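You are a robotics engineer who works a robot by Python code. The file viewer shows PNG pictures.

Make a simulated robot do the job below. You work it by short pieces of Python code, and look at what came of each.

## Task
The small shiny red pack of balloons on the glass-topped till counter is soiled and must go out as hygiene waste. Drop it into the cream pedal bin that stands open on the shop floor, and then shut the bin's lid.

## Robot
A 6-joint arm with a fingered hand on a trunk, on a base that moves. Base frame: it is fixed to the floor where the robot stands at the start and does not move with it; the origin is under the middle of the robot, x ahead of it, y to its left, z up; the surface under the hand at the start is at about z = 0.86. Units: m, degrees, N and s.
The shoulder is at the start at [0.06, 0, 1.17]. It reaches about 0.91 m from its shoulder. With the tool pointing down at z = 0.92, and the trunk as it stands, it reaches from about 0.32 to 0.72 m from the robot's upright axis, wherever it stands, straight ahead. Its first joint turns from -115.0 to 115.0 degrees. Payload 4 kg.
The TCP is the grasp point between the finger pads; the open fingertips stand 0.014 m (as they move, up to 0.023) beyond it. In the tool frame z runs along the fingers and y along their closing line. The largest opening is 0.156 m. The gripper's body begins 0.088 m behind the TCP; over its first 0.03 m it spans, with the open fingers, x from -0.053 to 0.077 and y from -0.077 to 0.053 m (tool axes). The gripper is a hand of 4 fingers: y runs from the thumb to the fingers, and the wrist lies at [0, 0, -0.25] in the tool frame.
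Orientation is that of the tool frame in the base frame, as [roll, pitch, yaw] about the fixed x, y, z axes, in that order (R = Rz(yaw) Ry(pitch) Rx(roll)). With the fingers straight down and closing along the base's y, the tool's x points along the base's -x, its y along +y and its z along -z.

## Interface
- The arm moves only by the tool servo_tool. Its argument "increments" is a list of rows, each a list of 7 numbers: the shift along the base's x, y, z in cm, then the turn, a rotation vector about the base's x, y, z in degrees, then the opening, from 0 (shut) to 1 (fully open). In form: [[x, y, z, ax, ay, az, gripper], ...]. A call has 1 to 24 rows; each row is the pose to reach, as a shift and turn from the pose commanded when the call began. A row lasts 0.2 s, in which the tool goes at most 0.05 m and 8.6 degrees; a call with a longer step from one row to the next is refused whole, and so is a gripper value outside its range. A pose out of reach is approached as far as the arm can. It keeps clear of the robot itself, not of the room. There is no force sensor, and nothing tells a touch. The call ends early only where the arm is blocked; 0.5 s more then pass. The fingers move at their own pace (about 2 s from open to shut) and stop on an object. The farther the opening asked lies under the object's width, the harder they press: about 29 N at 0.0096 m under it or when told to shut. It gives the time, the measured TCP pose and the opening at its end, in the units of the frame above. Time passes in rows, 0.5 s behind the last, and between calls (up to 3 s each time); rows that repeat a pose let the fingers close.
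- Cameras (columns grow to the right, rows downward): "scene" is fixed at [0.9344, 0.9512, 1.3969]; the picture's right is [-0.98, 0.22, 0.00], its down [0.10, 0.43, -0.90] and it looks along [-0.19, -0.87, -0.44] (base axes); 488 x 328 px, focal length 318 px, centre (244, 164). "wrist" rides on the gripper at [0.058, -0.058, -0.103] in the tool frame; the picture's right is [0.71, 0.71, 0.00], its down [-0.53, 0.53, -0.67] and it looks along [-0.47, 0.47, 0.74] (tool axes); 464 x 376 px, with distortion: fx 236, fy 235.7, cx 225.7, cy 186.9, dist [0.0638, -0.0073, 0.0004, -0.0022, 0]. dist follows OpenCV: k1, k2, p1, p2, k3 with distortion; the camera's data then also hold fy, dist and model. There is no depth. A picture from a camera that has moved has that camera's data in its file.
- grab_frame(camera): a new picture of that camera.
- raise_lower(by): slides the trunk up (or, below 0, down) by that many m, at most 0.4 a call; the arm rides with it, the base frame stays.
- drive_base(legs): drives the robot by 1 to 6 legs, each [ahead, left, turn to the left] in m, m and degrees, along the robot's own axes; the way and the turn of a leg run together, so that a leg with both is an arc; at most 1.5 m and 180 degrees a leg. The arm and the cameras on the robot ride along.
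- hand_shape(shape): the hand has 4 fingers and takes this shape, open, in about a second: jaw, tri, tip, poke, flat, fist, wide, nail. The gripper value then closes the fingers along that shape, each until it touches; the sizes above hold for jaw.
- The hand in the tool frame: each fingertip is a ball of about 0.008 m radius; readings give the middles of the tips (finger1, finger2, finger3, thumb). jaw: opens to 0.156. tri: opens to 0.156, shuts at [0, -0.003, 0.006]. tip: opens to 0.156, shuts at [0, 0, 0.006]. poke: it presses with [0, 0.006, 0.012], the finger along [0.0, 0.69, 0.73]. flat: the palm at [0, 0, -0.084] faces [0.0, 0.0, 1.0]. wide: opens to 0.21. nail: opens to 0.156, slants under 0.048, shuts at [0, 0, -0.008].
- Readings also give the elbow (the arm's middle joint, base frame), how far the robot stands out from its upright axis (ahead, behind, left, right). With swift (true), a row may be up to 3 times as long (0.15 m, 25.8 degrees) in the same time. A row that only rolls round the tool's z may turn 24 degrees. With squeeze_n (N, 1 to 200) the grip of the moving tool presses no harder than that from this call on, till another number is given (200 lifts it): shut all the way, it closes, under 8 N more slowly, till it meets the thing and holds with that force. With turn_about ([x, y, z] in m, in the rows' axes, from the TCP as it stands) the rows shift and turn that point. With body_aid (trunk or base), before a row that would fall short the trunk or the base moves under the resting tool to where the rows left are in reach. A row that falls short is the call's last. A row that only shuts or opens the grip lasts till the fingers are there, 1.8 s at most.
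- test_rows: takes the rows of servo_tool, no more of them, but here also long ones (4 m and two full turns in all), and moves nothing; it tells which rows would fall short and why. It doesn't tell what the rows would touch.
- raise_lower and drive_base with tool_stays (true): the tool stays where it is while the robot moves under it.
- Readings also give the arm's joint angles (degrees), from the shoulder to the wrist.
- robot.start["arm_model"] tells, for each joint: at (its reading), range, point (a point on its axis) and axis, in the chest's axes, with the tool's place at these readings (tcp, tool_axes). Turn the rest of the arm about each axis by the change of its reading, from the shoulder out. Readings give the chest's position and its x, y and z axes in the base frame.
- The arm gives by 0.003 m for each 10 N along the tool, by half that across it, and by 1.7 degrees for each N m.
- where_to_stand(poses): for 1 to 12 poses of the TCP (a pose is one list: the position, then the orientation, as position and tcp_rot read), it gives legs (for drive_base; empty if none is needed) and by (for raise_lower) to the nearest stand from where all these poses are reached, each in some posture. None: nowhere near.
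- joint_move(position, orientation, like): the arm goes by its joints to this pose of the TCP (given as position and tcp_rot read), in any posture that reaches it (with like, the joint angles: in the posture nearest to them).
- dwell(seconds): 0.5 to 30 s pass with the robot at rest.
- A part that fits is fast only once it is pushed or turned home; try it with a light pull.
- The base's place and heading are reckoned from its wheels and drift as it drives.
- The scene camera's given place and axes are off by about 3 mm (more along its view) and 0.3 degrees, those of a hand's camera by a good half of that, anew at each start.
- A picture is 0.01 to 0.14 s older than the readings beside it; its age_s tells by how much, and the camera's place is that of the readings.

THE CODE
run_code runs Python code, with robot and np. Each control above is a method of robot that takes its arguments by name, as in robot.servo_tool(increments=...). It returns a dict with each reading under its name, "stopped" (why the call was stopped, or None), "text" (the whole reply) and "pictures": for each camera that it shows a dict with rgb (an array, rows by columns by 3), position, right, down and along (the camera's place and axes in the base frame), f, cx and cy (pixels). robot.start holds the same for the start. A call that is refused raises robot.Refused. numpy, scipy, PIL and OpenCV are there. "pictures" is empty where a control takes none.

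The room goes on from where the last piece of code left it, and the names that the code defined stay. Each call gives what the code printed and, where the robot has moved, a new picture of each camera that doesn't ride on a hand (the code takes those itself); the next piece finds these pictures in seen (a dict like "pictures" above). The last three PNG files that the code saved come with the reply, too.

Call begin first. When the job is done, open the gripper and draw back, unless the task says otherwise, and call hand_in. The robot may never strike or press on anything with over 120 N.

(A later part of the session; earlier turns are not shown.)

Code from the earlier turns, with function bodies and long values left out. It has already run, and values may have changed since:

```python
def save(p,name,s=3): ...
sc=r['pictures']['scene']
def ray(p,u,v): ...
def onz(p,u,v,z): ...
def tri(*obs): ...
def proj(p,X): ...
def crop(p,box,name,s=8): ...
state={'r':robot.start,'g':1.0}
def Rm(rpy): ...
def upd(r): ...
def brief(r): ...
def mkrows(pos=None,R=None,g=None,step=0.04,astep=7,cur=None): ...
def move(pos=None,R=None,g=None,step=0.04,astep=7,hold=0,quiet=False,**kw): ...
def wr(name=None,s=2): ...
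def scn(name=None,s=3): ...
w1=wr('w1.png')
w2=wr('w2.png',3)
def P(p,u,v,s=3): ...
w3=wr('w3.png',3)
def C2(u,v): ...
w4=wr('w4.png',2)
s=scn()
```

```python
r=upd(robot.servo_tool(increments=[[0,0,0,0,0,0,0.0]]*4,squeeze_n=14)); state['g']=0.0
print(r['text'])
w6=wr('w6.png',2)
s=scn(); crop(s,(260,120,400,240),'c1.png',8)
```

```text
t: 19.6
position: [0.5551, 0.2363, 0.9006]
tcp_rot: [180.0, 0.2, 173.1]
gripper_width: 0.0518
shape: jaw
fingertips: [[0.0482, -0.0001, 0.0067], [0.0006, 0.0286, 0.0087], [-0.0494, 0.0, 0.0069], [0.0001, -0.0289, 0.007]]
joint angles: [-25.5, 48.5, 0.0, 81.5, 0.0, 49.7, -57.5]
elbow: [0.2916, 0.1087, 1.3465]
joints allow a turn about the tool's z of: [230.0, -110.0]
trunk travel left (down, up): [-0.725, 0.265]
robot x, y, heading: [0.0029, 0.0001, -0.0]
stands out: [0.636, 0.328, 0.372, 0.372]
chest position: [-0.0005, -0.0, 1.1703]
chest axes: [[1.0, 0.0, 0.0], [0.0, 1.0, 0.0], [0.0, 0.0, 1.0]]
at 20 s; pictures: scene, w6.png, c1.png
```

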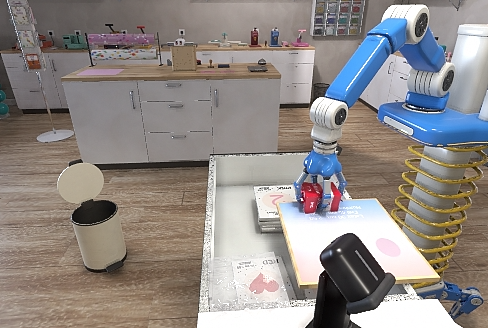

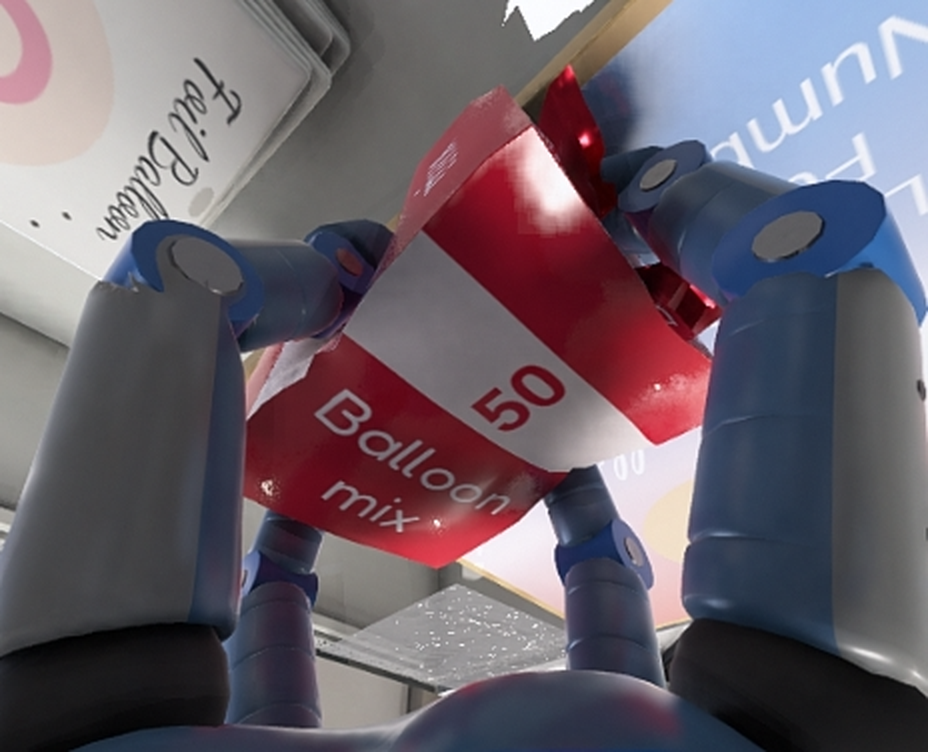

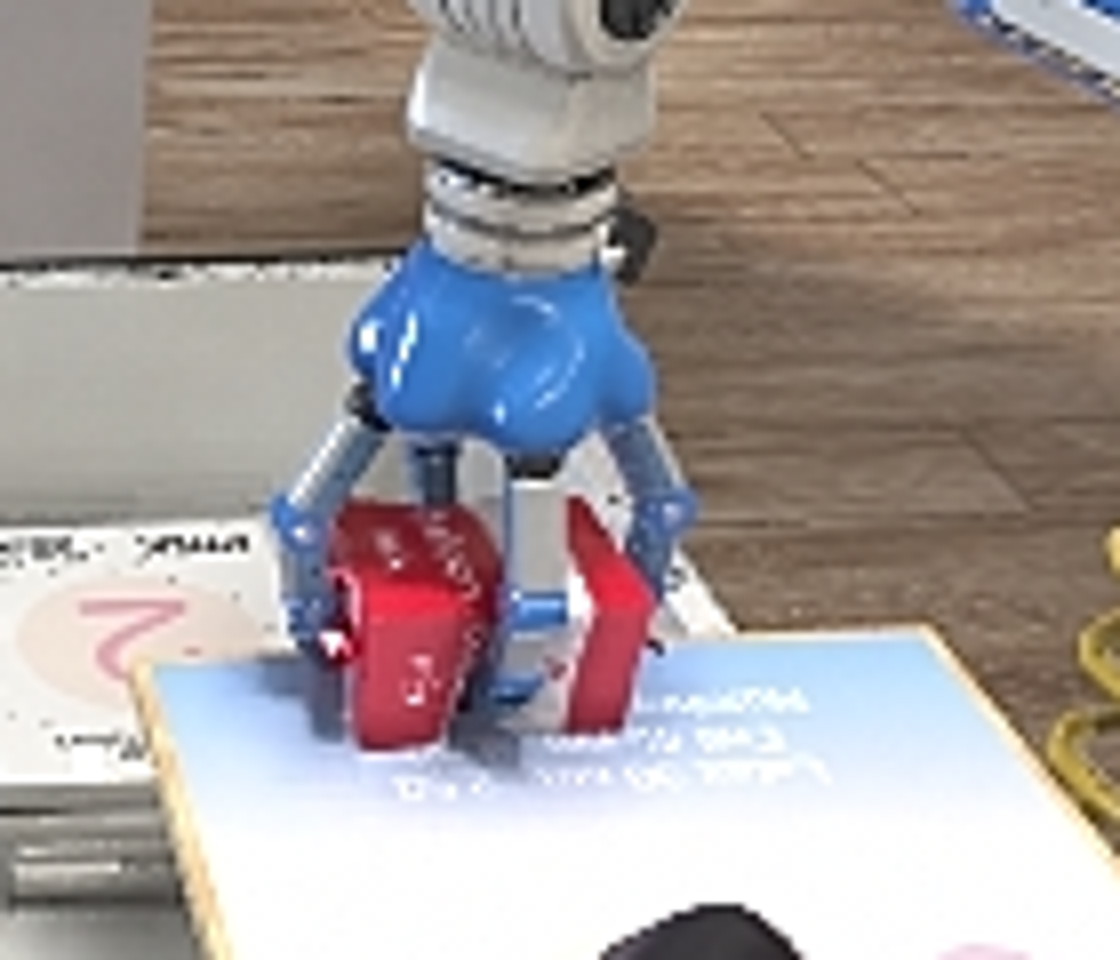

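```python
r=move([0.555,0.236,0.94],step=0.01,quiet=True)
r=move([0.555,0.236,1.04],step=0.025); print(r['fingertips'])
w7=wr('w7.png',2)
s=scn(); crop(s,(260,100,400,240),'c1.png',7)
```

```text
t 26.4 pos [0.5546, 0.2353, 1.0424] rot [180.0, 0.2, 173.1] w 0.0176 stopped None 
  joints [-25.5, 36.0, 0.0, 77.8, -0.1, 65.9, -57.5] base [0.0029, 0.0001, -0.0] trunk [-0.725, 0.265]
[[0.0232, -0.0008, 0.0043], [0.0019, 0.0155, 0.0072], [-0.0222, 0.0017, 0.0041], [0.0, -0.0073, 0.0039]]
at 27 s; pictures: scene, w7.png, c1.png
```

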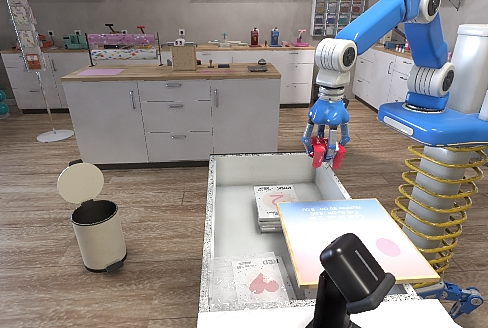

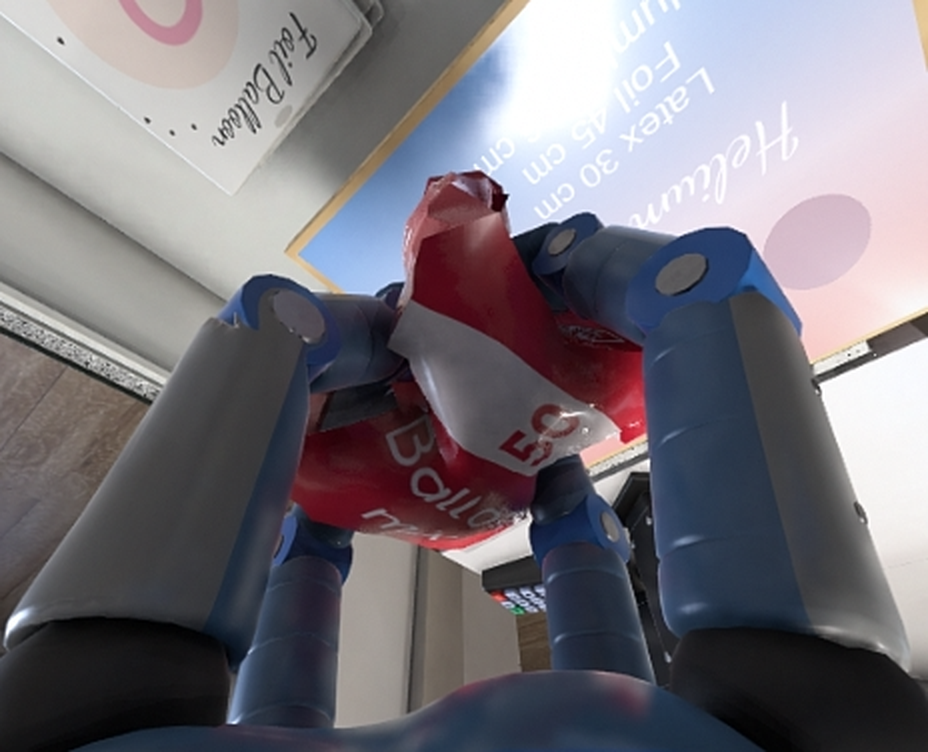

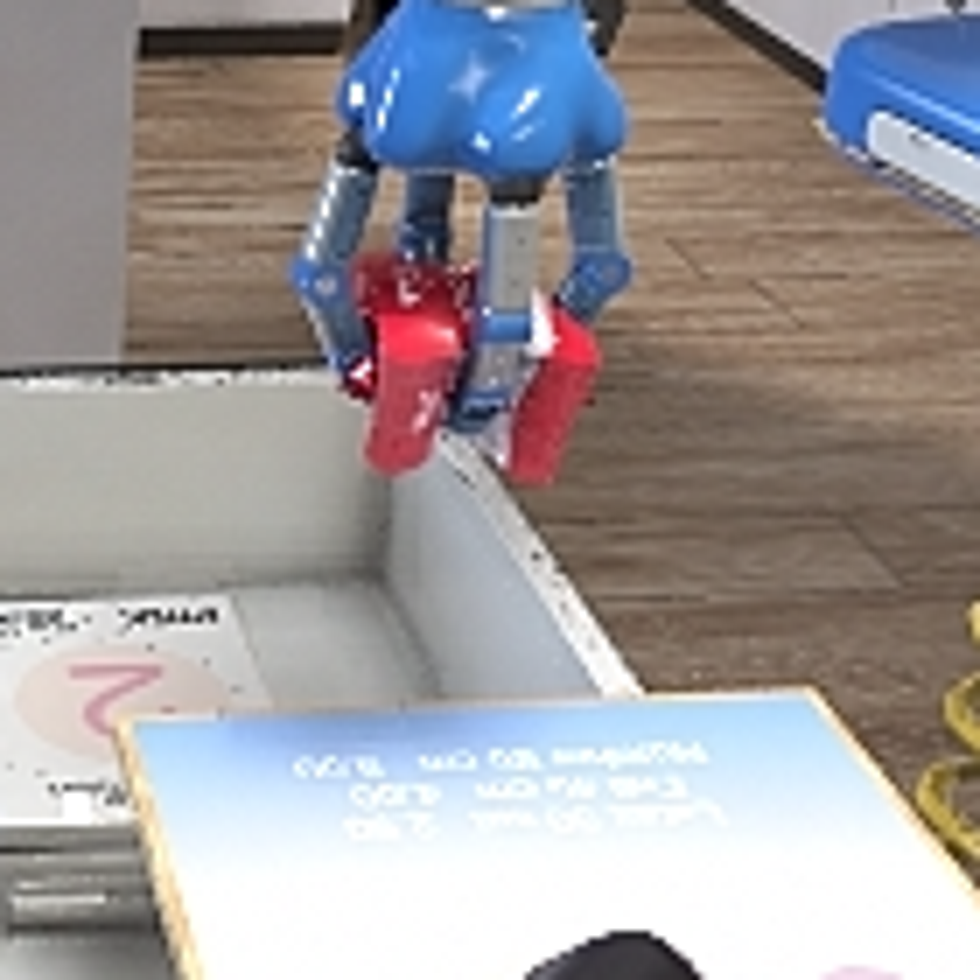

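```python
r=upd(robot.dwell(seconds=2)); print(r['gripper_width'],r['fingertips'])
w8=wr('w8.png',2)
s=scn(); crop(s,(290,100,370,180),'c1.png',10)
```

```text
0.0169 [[0.0212, 0.0001, 0.0029], [0.0005, 0.0147, 0.0077], [-0.0222, 0.0017, 0.0041], [0.0, -0.0073, 0.0039]]
at 33 s; pictures: scene, w8.png, c1.png
```

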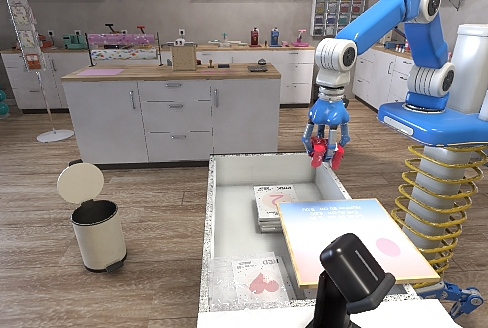

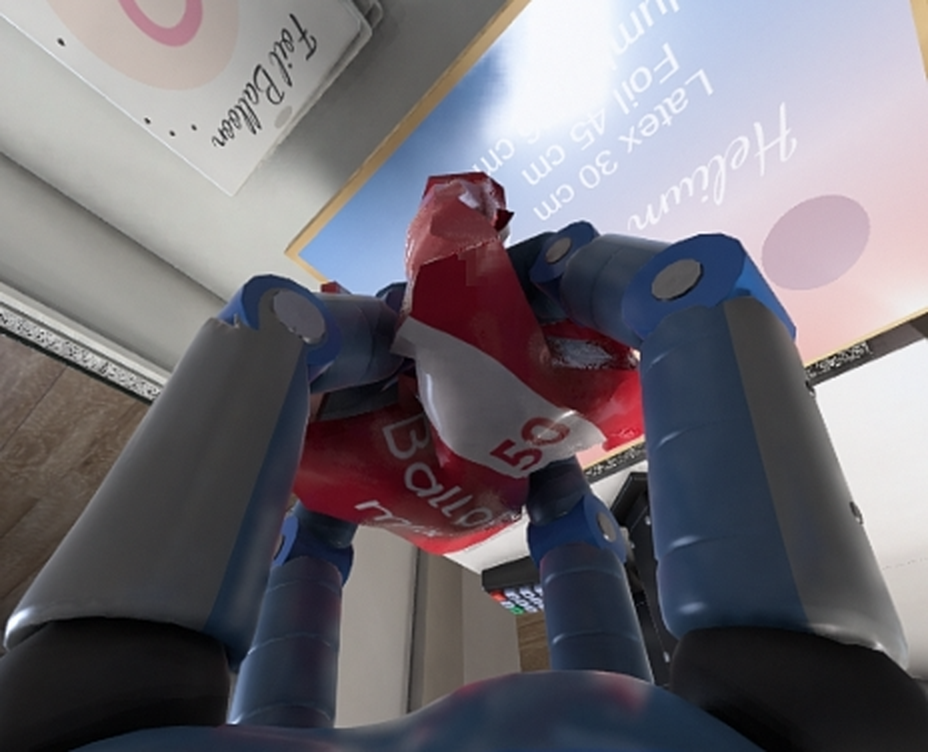

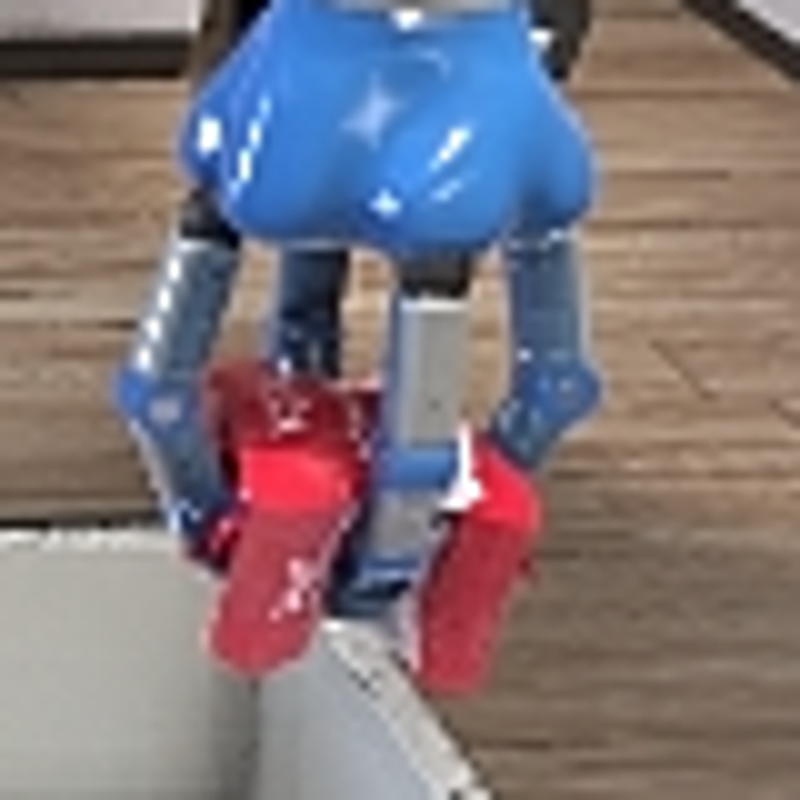

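```python
r=move([0.5,0.0,1.06],step=0.03)
r=upd(robot.drive_base(legs=[[-0.12,0,0],[0,-1.0,0]])); print(r['text'])
w9=wr('w9.png',2)
```

```text
t 39.3 pos [0.4998, -0.0003, 1.0573] rot [180.0, 0.2, 173.1] w 0.0169 stopped None 
  joints [0.1, 16.1, 0.0, 105.1, 0.1, 58.6, -83.2] base [0.0029, 0.0001, -0.0] trunk [-0.725, 0.265]
t: 54.5
position: [0.4045, -1.0009, 1.0579]
tcp_rot: [180.0, -0.2, 175.7]
gripper_width: 0.0165
shape: jaw
fingertips: [[0.0216, 0.0007, 0.003], [-0.0008, 0.014, 0.0077], [-0.0219, 0.0021, 0.0041], [-0.0001, -0.0063, 0.0046]]
joint angles: [0.1, 16.3, 0.0, 104.7, 0.1, 59.1, -83.2]
elbow: [0.0872, -1.0121, 1.4563]
trunk travel left (down, up): [-0.725, 0.265]
robot x, y, heading: [-0.0979, -1.022, 2.5]
stands out: [0.567, 0.32, 0.371, 0.372]
chest position: [-0.0939, -1.0236, 1.1699]
chest axes: [[0.999, 0.0455, -0.0004], [-0.0455, 0.999, 0.0006], [0.0005, -0.0006, 1.0]]
at 55 s; pictures: scene, w9.png
```

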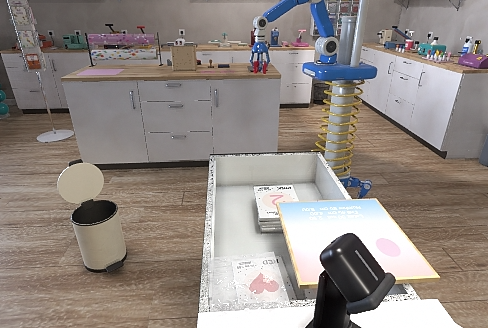

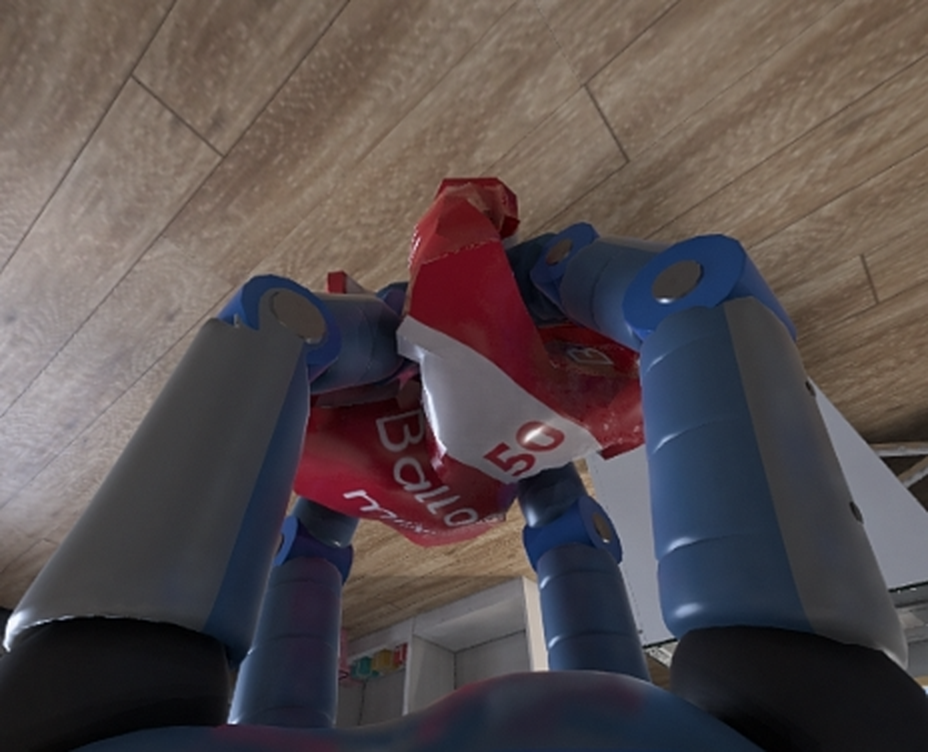

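```python
def leg_to(x,y,h=None):
    bx,by,bh=state['r']['robot x, y, heading']; a=np.radians(bh)
    dx,dy=x-bx,y-by
    return [float(dx*np.cos(a)+dy*np.sin(a)),float(-dx*np.sin(a)+dy*np.cos(a)),0.0 if h is None else float(h-bh)]
r=upd(robot.drive_base(legs=[leg_to(0.88,-1.01),[0,0,26]])); print(r['text'])
w9=wr('w9.png',2)
s=scn('scene.png')
```

```text
t: 72.1
position: [1.3439, -0.7615, 1.0583]
tcp_rot: [-180.0, -0.2, -157.5]
gripper_width: 0.0165
shape: jaw
fingertips: [[0.0216, 0.0007, 0.003], [-0.0008, 0.014, 0.0077], [-0.0219, 0.0021, 0.0041], [-0.0001, -0.0063, 0.0046]]
joint angles: [0.1, 16.3, 0.0, 104.7, 0.1, 59.2, -83.2]
elbow: [1.067, -0.9182, 1.4566]
trunk travel left (down, up): [-0.725, 0.265]
robot x, y, heading: [0.9067, -1.0064, 29.2]
stands out: [0.567, 0.334, 0.372, 0.372]
chest position: [0.9084, -1.0077, 1.1694]
chest axes: [[0.8714, 0.4905, -0.0002], [-0.4905, 0.8714, -0.0004], [0.0, 0.0005, 1.0]]
at 73 s; pictures: scene, w9.png, scene.png
```

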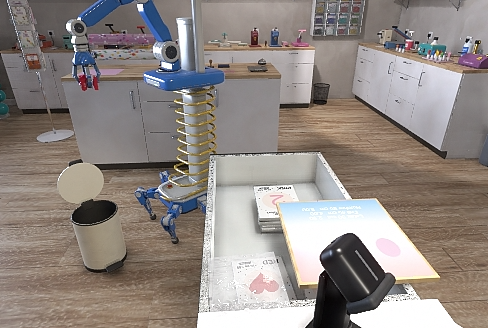

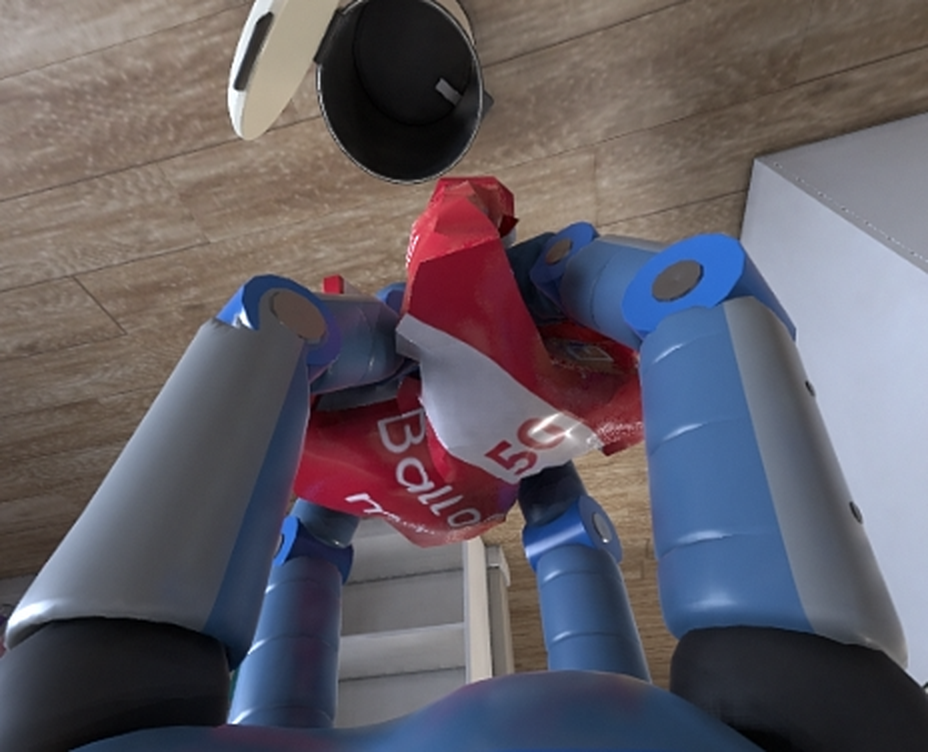

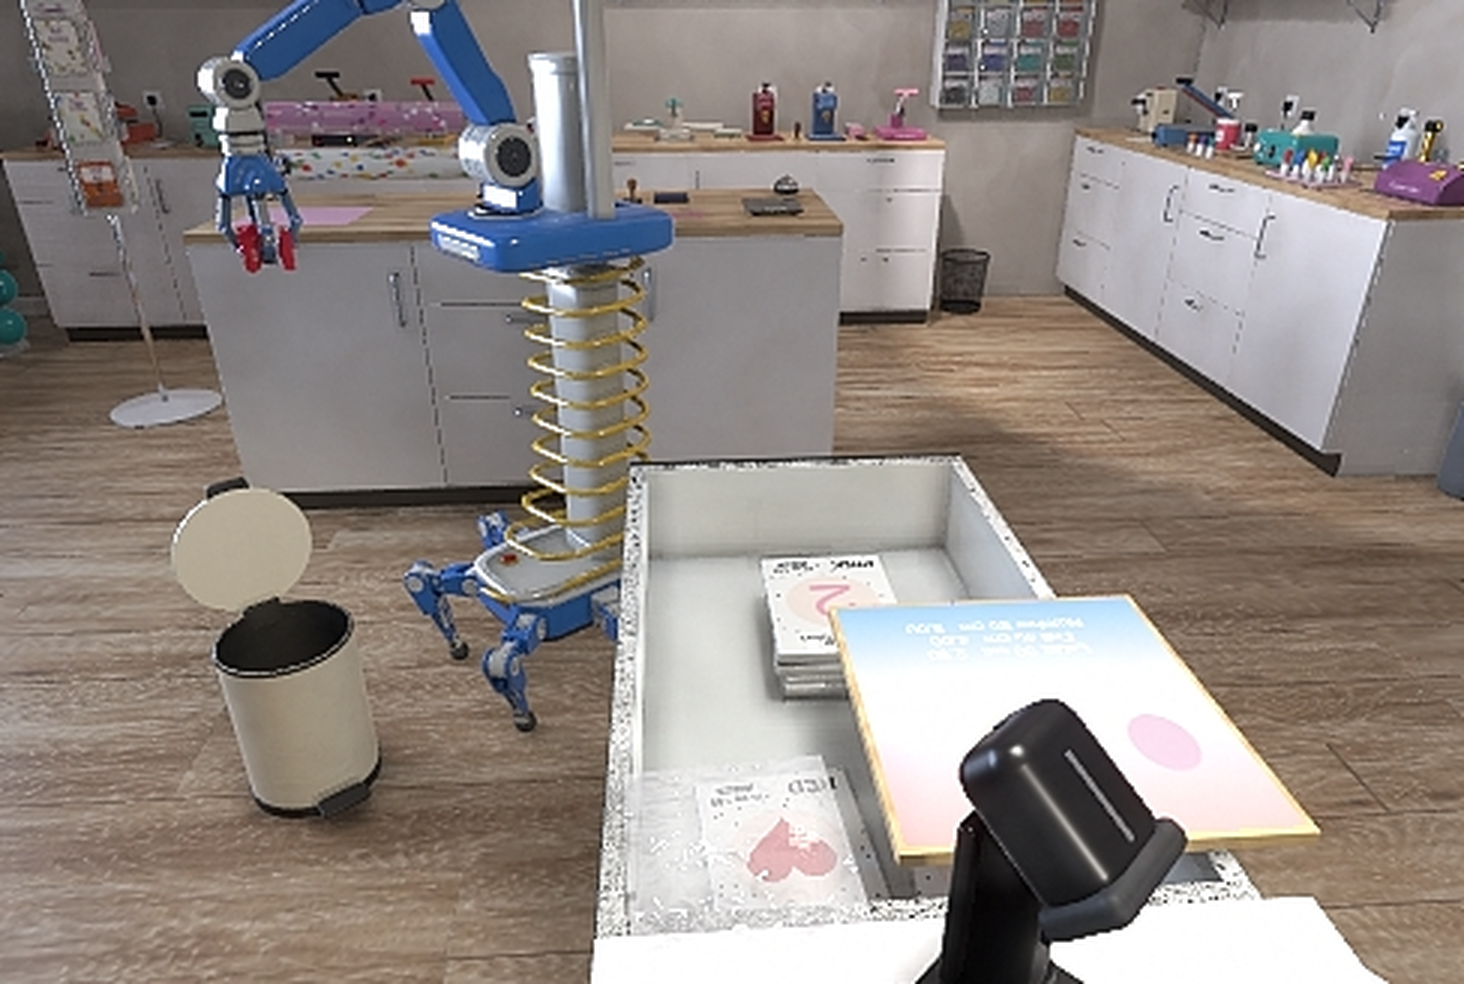

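```python
def circ(pts):
    pts=np.array(pts)[:,:2]; A=np.c_[2*pts,np.ones(len(pts))]; b=(pts**2).sum(1)
    c=np.linalg.lstsq(A,b,rcond=None)[0]; R=np.sqrt(c[2]+c[0]**2+c[1]**2)
    return c[:2],R,np.std(np.linalg.norm(pts-c[:2],axis=1))
print(circ([onz(*P(w9,u,v,2),0.33) for u,v in [(316,85),(335,142),(412,184),(465,155),(484,100),(466,30),(345,10)]]))
r=upd(robot.raise_lower(by=-0.3)); brief(r)
w10=wr('w10.png',3); save(w9,'w9.png',3)
```

```text
(array([ 1.4489, -0.7023]), np.float64(0.126548637081771), np.float64(0.0011833325422764196))
t 80.1 pos [1.344, -0.7612, 0.7585] rot [179.8, -0.2, -157.7] w 0.0165 stopped None 
  joints [0.0, 16.3, 0.0, 104.6, 0.1, 59.3, -83.1] base [0.9067, -1.0064, 29.1] trunk [-0.425, 0.565]
at 80 s; pictures: scene, w10.png, w9.png
```

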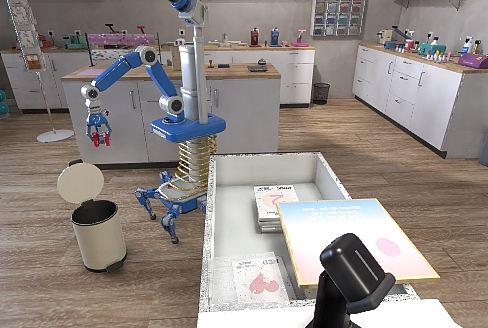

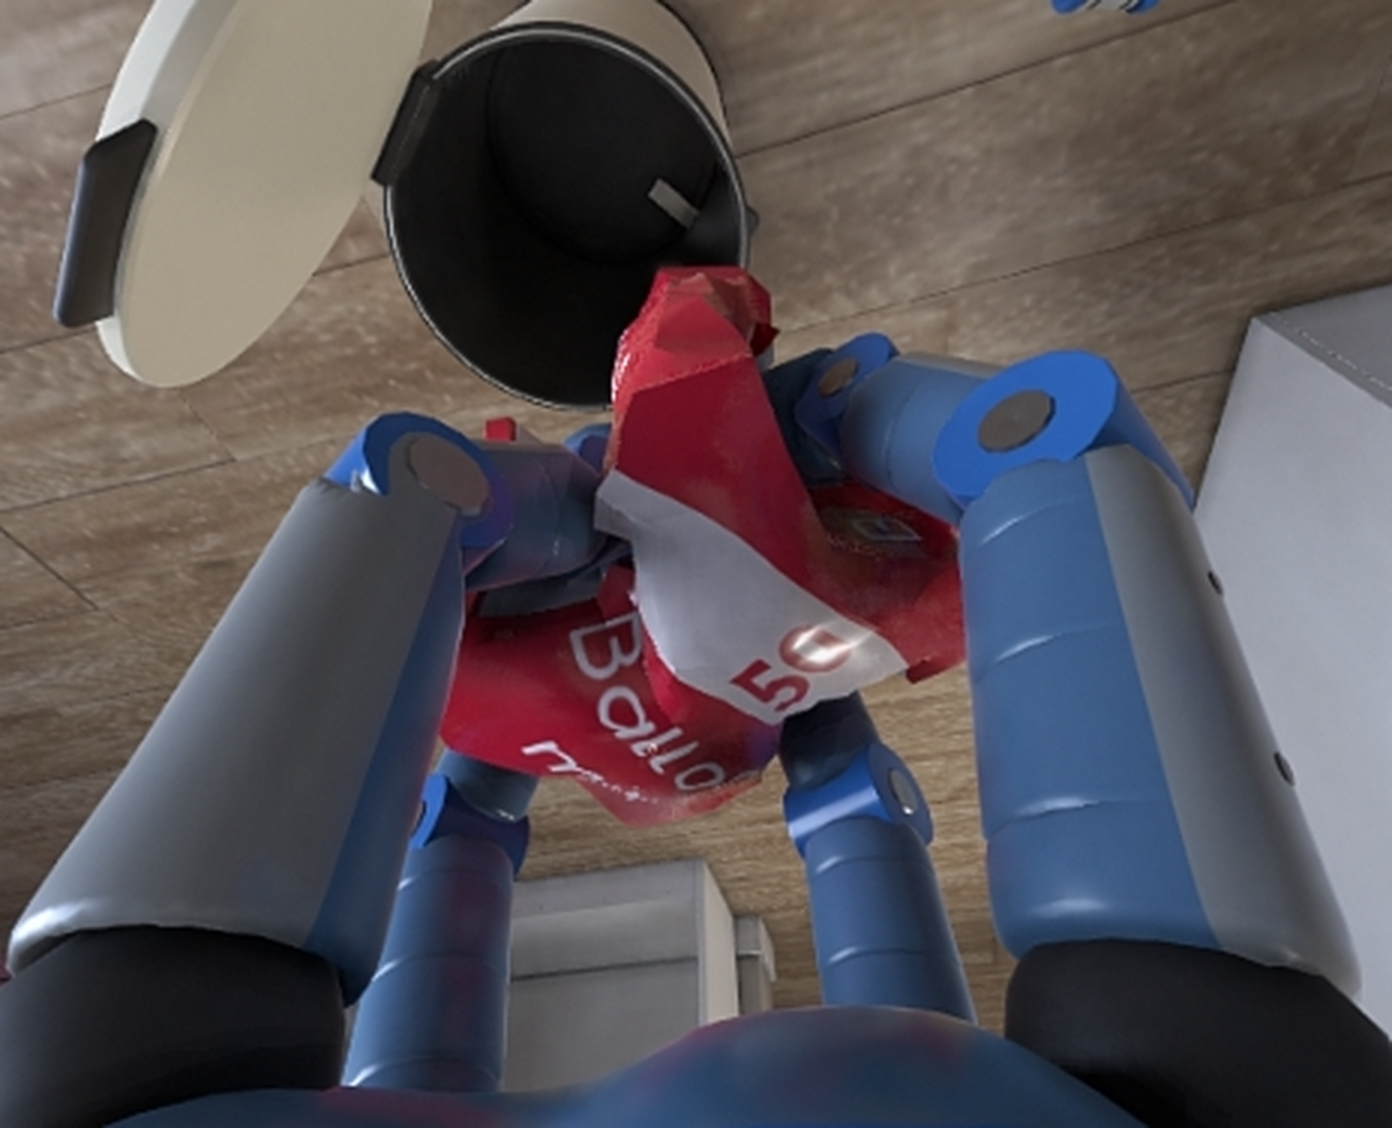

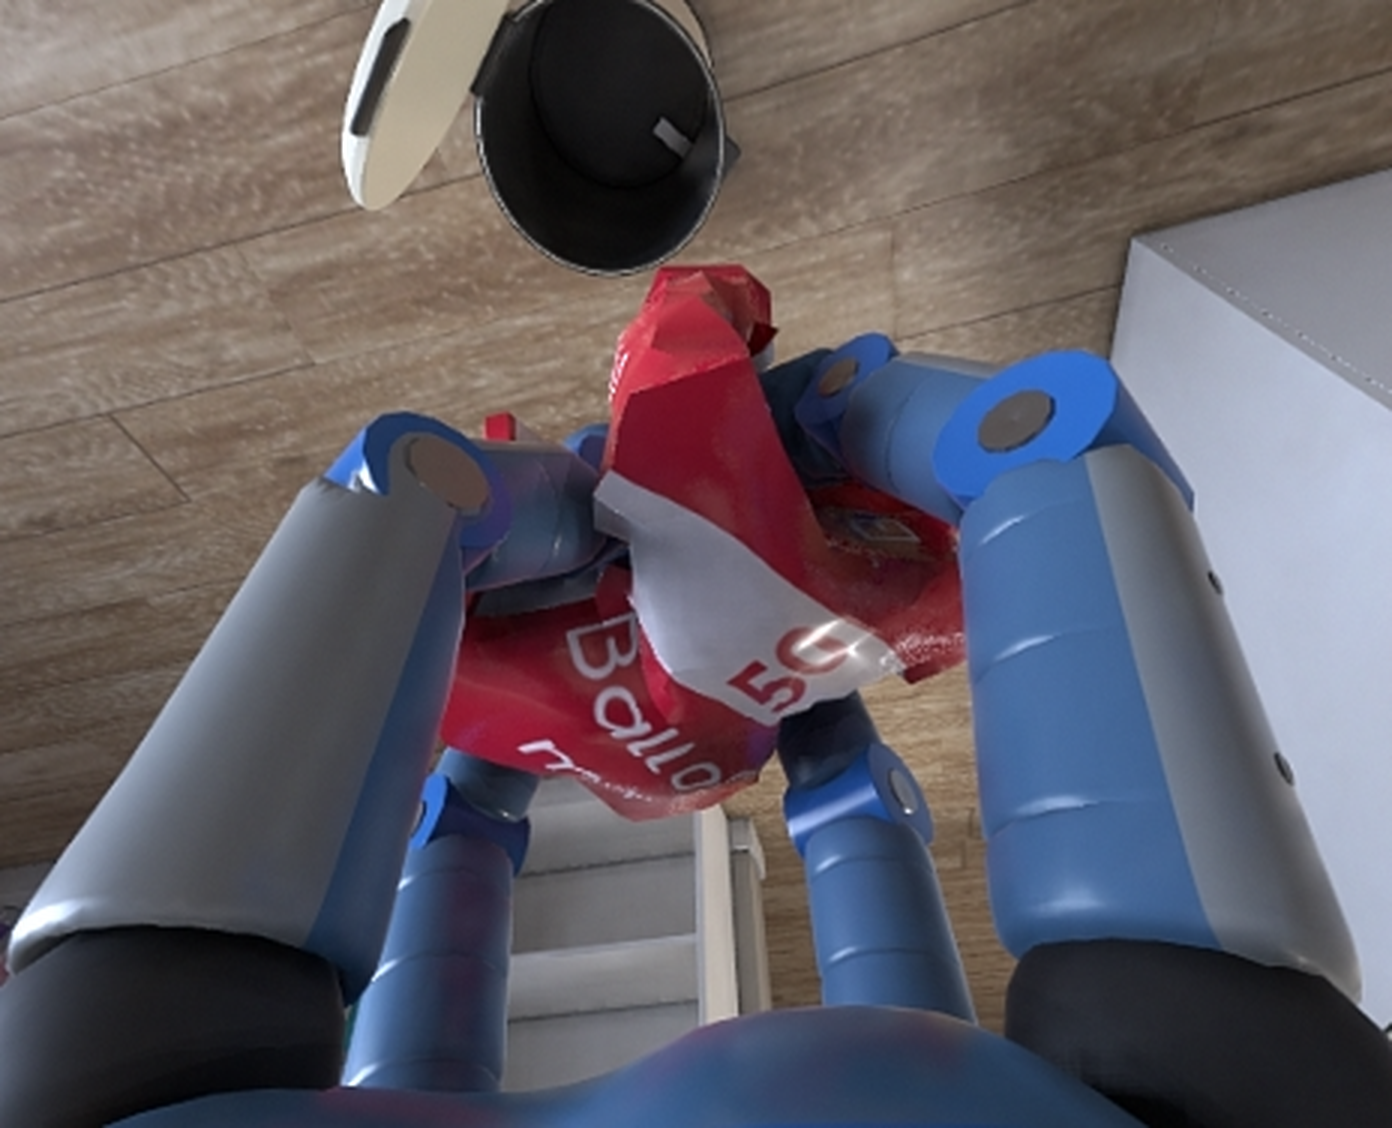

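```python
for z in (0.32,0.33,0.34):
    print(z,circ([onz(*P(w9,u,v,2),z) for u,v in [(316,85),(335,142),(412,184),(465,155),(484,100),(466,30),(345,10)]]),
      circ([onz(*P(w10,u,v),z) for u,v in [(386,215),(430,325),(500,386),(590,409),(747,240),(715,125),(640,50),(545,23),(470,40)]]))
print('tab1',tri(P(w9,353,133),P(w10,56,318)),'tab2',tri(P(w9,390,27),P(w10,88,150)))
print('hinge1',tri(P(w9,472,90),P(w10,372,176)),'hinge2',tri(P(w9,505,14),P(w10,420,65)))
r=move([1.447,-0.695,0.72],step=0.03)
w11=wr('w11.png',3)
```

```text
0.32 (array([ 1.4505, -0.7006]), np.float64(0.12807075203344534), np.float64(0.0011975655533695455)) (array([ 1.4532, -0.6998]), np.float64(0.1288878516819355), np.float64(0.000229718581961396))
0.33 (array([ 1.4489, -0.7023]), np.float64(0.126548637081771), np.float64(0.0011833325422764196)) (array([ 1.4506, -0.7024]), np.float64(0.12651335183518206), np.float64(0.0002254864783880319))
0.34 (array([ 1.4472, -0.7039]), np.float64(0.12502652213009854), np.float64(0.0011690995311833612)) (array([ 1.4481, -0.7049]), np.float64(0.12413885198842238), np.float64(0.00022125437481470788))
tab1 (array([ 1.5481, -0.8186,  0.6186]), [0.0014, 0.0014]) tab2 (array([ 1.4888, -0.8519,  0.6243]), [0.0002, 0.0002])
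hinge1 (array([ 1.5334, -0.7956,  0.3669]), [0.0006, 0.0006]) hinge2 (array([ 1.4829, -0.8298,  0.3311]), [0.0005, 0.0005])
t 85.2 pos [1.4468, -0.6932, 0.72] rot [179.9, -0.3, -157.7] w 0.0165 stopped None 
  joints [-0.8, 40.7, 0.0, 73.8, 0.1, 65.7, -82.3] base [0.9067, -1.0064, 29.1] trunk [-0.425, 0.565]
at 85 s; pictures: scene, w11.png
```

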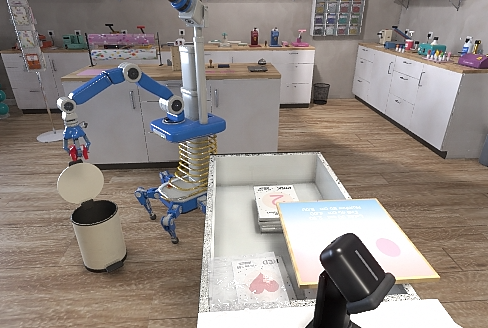

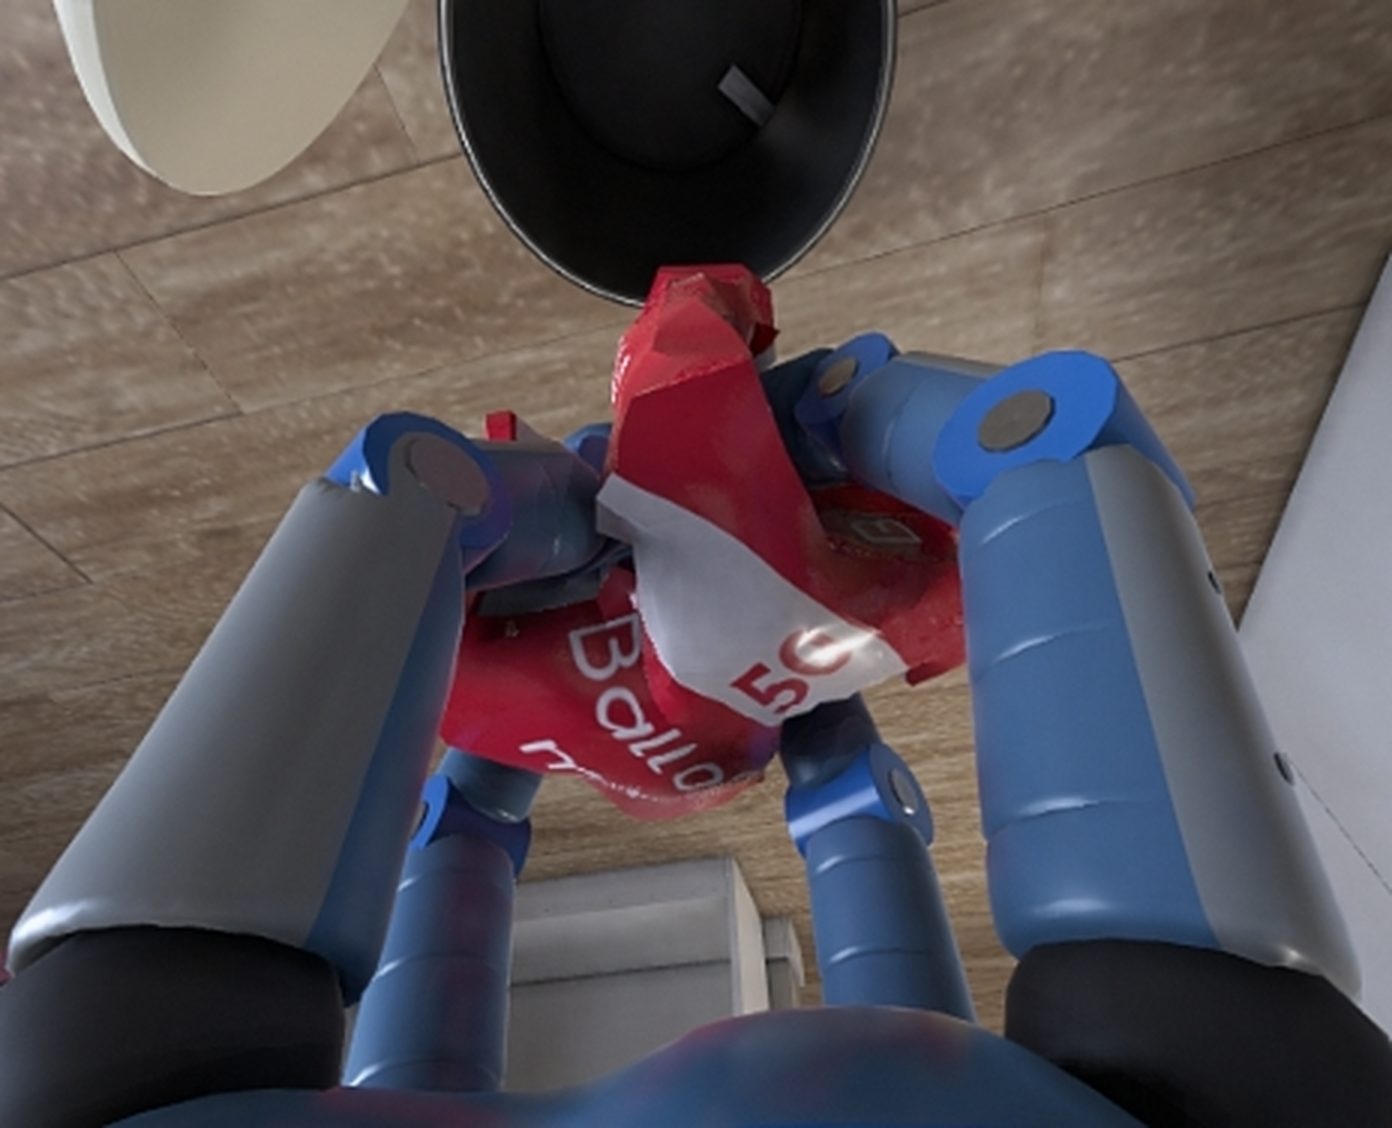

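```python
r=move([1.448,-0.699,0.72],quiet=True)
r=upd(robot.raise_lower(by=-0.32)); brief(r)
w12=wr('w12.png',2)
s=scn(); crop(s,(30,100,170,285),'c1.png',6)
```

```text
t 92.1 pos [1.4475, -0.7003, 0.4015] rot [179.8, -0.2, -157.7] w 0.0165 stopped None 
  joints [-0.3, 40.3, 0.0, 74.4, 0.1, 65.5, -82.8] base [0.9067, -1.0064, 29.1] trunk [-0.105, 0.885]
at 93 s; pictures: scene, w12.png, c1.png
```

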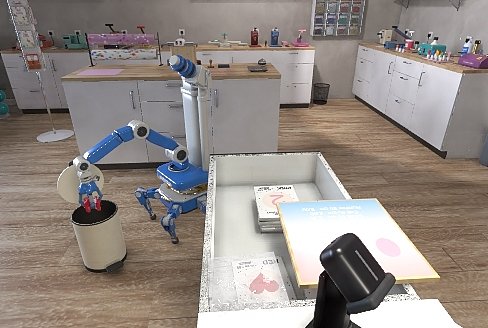

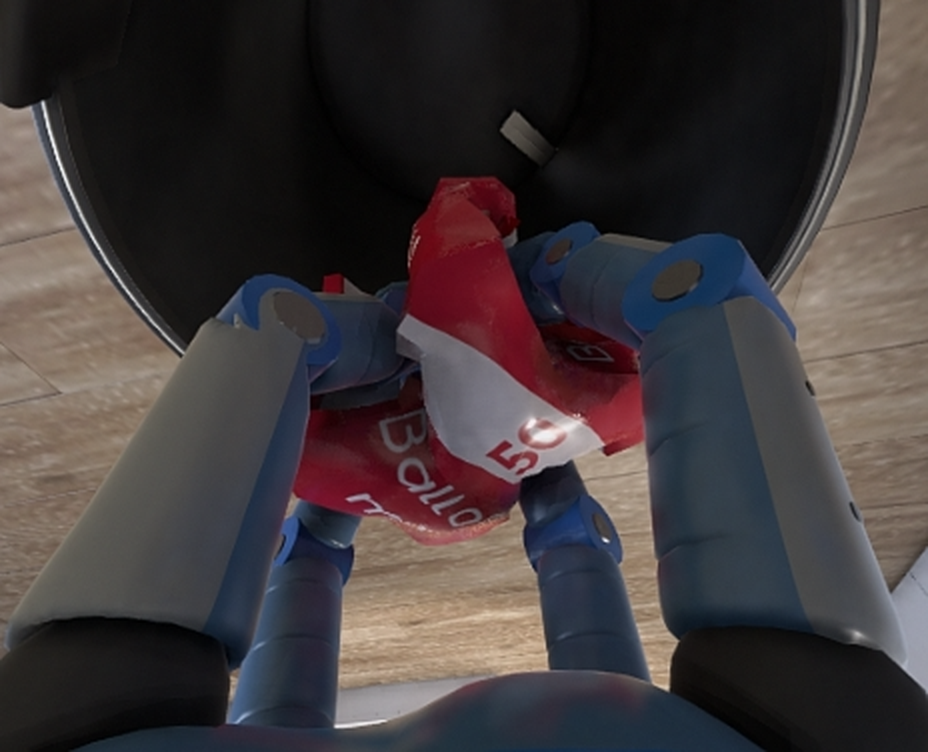

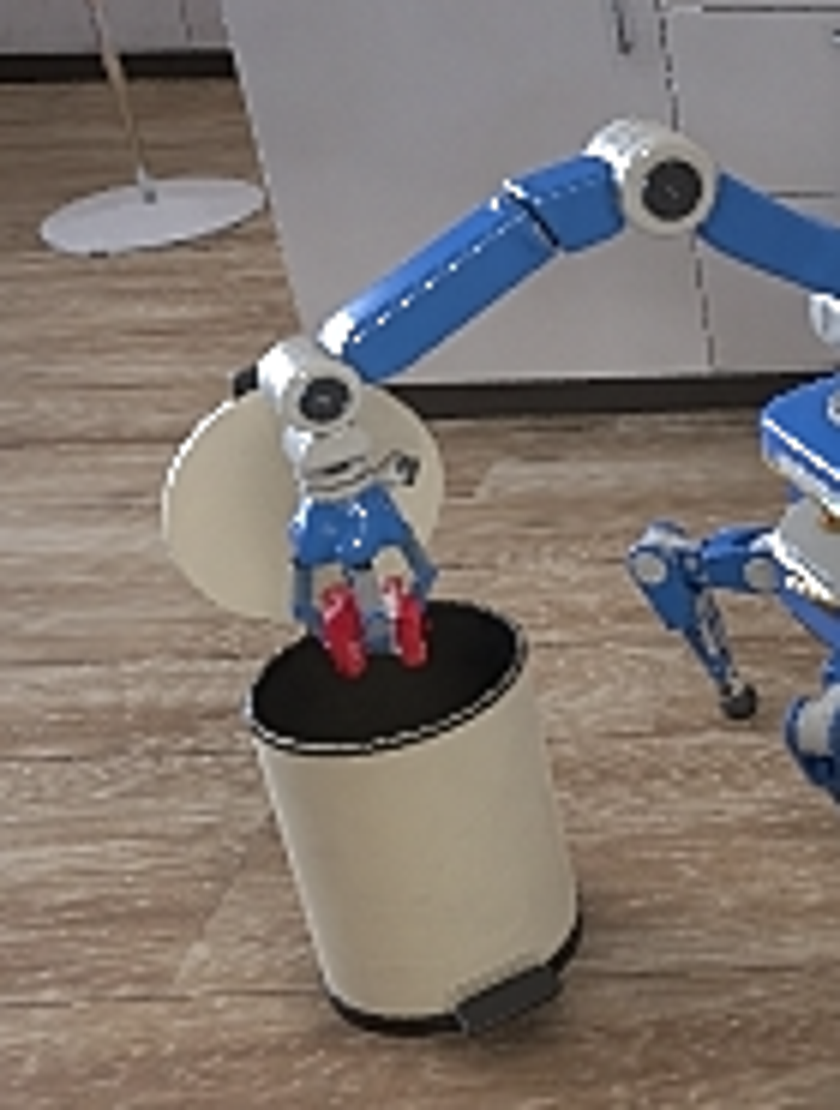

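```python
r=move([1.449,-0.701,0.30],step=0.02,hold=1)
r=upd(robot.servo_tool(increments=[[0,0,0,0,0,0,g] for g in (0.3,0.6,0.85,0.85,0.85)])); state['g']=0.85
brief(r); print(r['fingertips'])
r=upd(robot.dwell(seconds=1))
w13=wr('w13.png',2)
s=scn(); crop(s,(30,100,170,285),'c1.png',6)
```

```text
t 97.6 pos [1.4491, -0.7006, 0.2972] rot [179.8, -0.2, -157.7] w 0.0165 stopped None 
  joints [-0.2, 49.1, 0.0, 77.1, 0.1, 53.9, -83.0] base [0.9067, -1.0064, 29.1] trunk [-0.105, 0.885]
t 100.8 pos [1.4491, -0.7005, 0.2977] rot [179.8, -0.2, -157.7] w 0.1326 stopped None 
  joints [-0.2, 49.1, 0.0, 77.1, 0.1, 53.9, -83.0] base [0.9067, -1.0064, 29.1] trunk [-0.105, 0.885]
[[0.0737, 0.001, 0.007], [0.0003, 0.0744, 0.007], [-0.0741, 0.0, 0.0066], [-0.0002, -0.0744, 0.0056]]
at 102 s; pictures: scene, w13.png, c1.png
```

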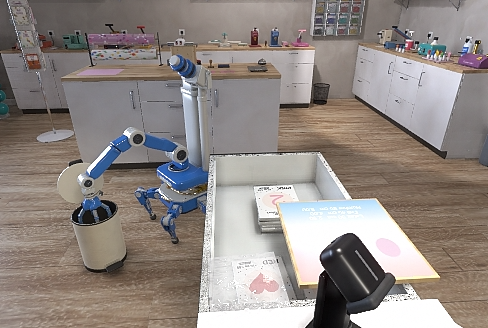

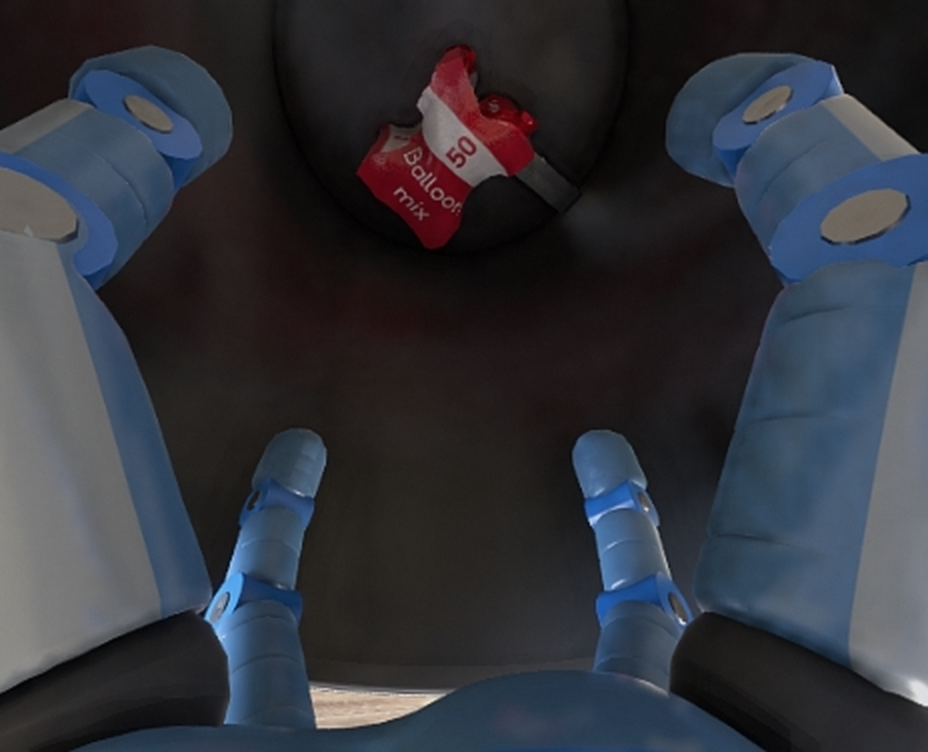

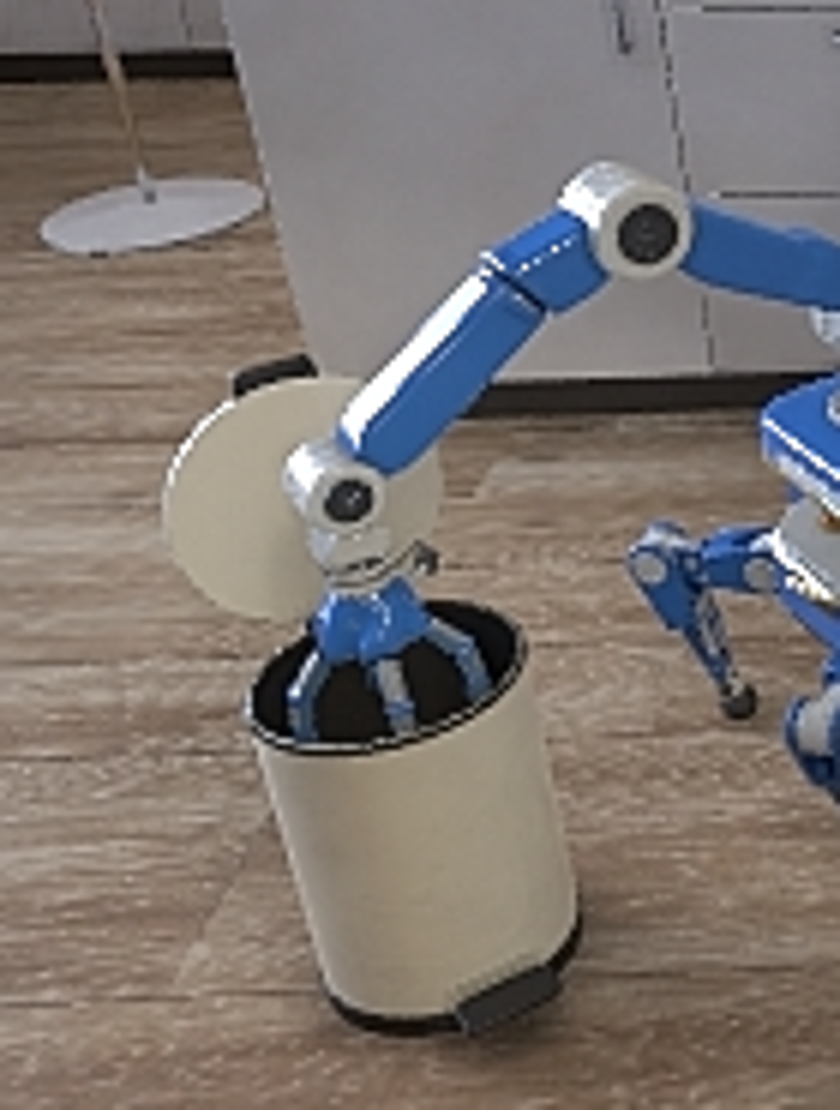

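```python
r=move([1.449,-0.701,0.45],step=0.03,quiet=True)
r=upd(robot.raise_lower(by=0.28)); brief(r)
f=np.array([np.cos(np.radians(30)),np.sin(np.radians(30)),0]); b=np.array([0.5,-0.866,0])
C=np.array([1.450,-0.702,0])
r=move(C+b*0.14-f*0.17+[0,0,0.73],R=[180,0,165],g=1.0)
w14=wr('w14.png',3)
r=move(C+b*0.28-f*0.14+[0,0,0.73],R=[180,0,195],g=1.0)
w15=wr('w15.png',3)
```

```text
t 107.3 pos [1.4482, -0.7032, 0.7301] rot [179.8, -0.2, -157.7] w 0.1327 stopped None 
  joints [0.0, 37.4, 0.0, 70.7, 0.1, 72.1, -83.1] base [0.9067, -1.0064, 29.1] trunk [-0.385, 0.605]
t 109.0 pos [1.3724, -0.9086, 0.7309] rot [-179.9, 0.1, 165.2] w 0.1561 stopped None 
  joints [19.8, 11.4, 0.0, 108.8, 0.0, 59.6, -65.7] base [0.9067, -1.0063, 29.1] trunk [-0.385, 0.605]
t 110.7 pos [1.4702, -1.0129, 0.7294] rot [179.9, -0.1, -164.9] w 0.1561 stopped None 
  joints [33.2, 27.8, 0.0, 85.6, 0.0, 66.8, -109.0] base [0.9067, -1.0064, 29.1] trunk [-0.385, 0.605]
at 111 s; pictures: scene, w14.png, w15.png
```

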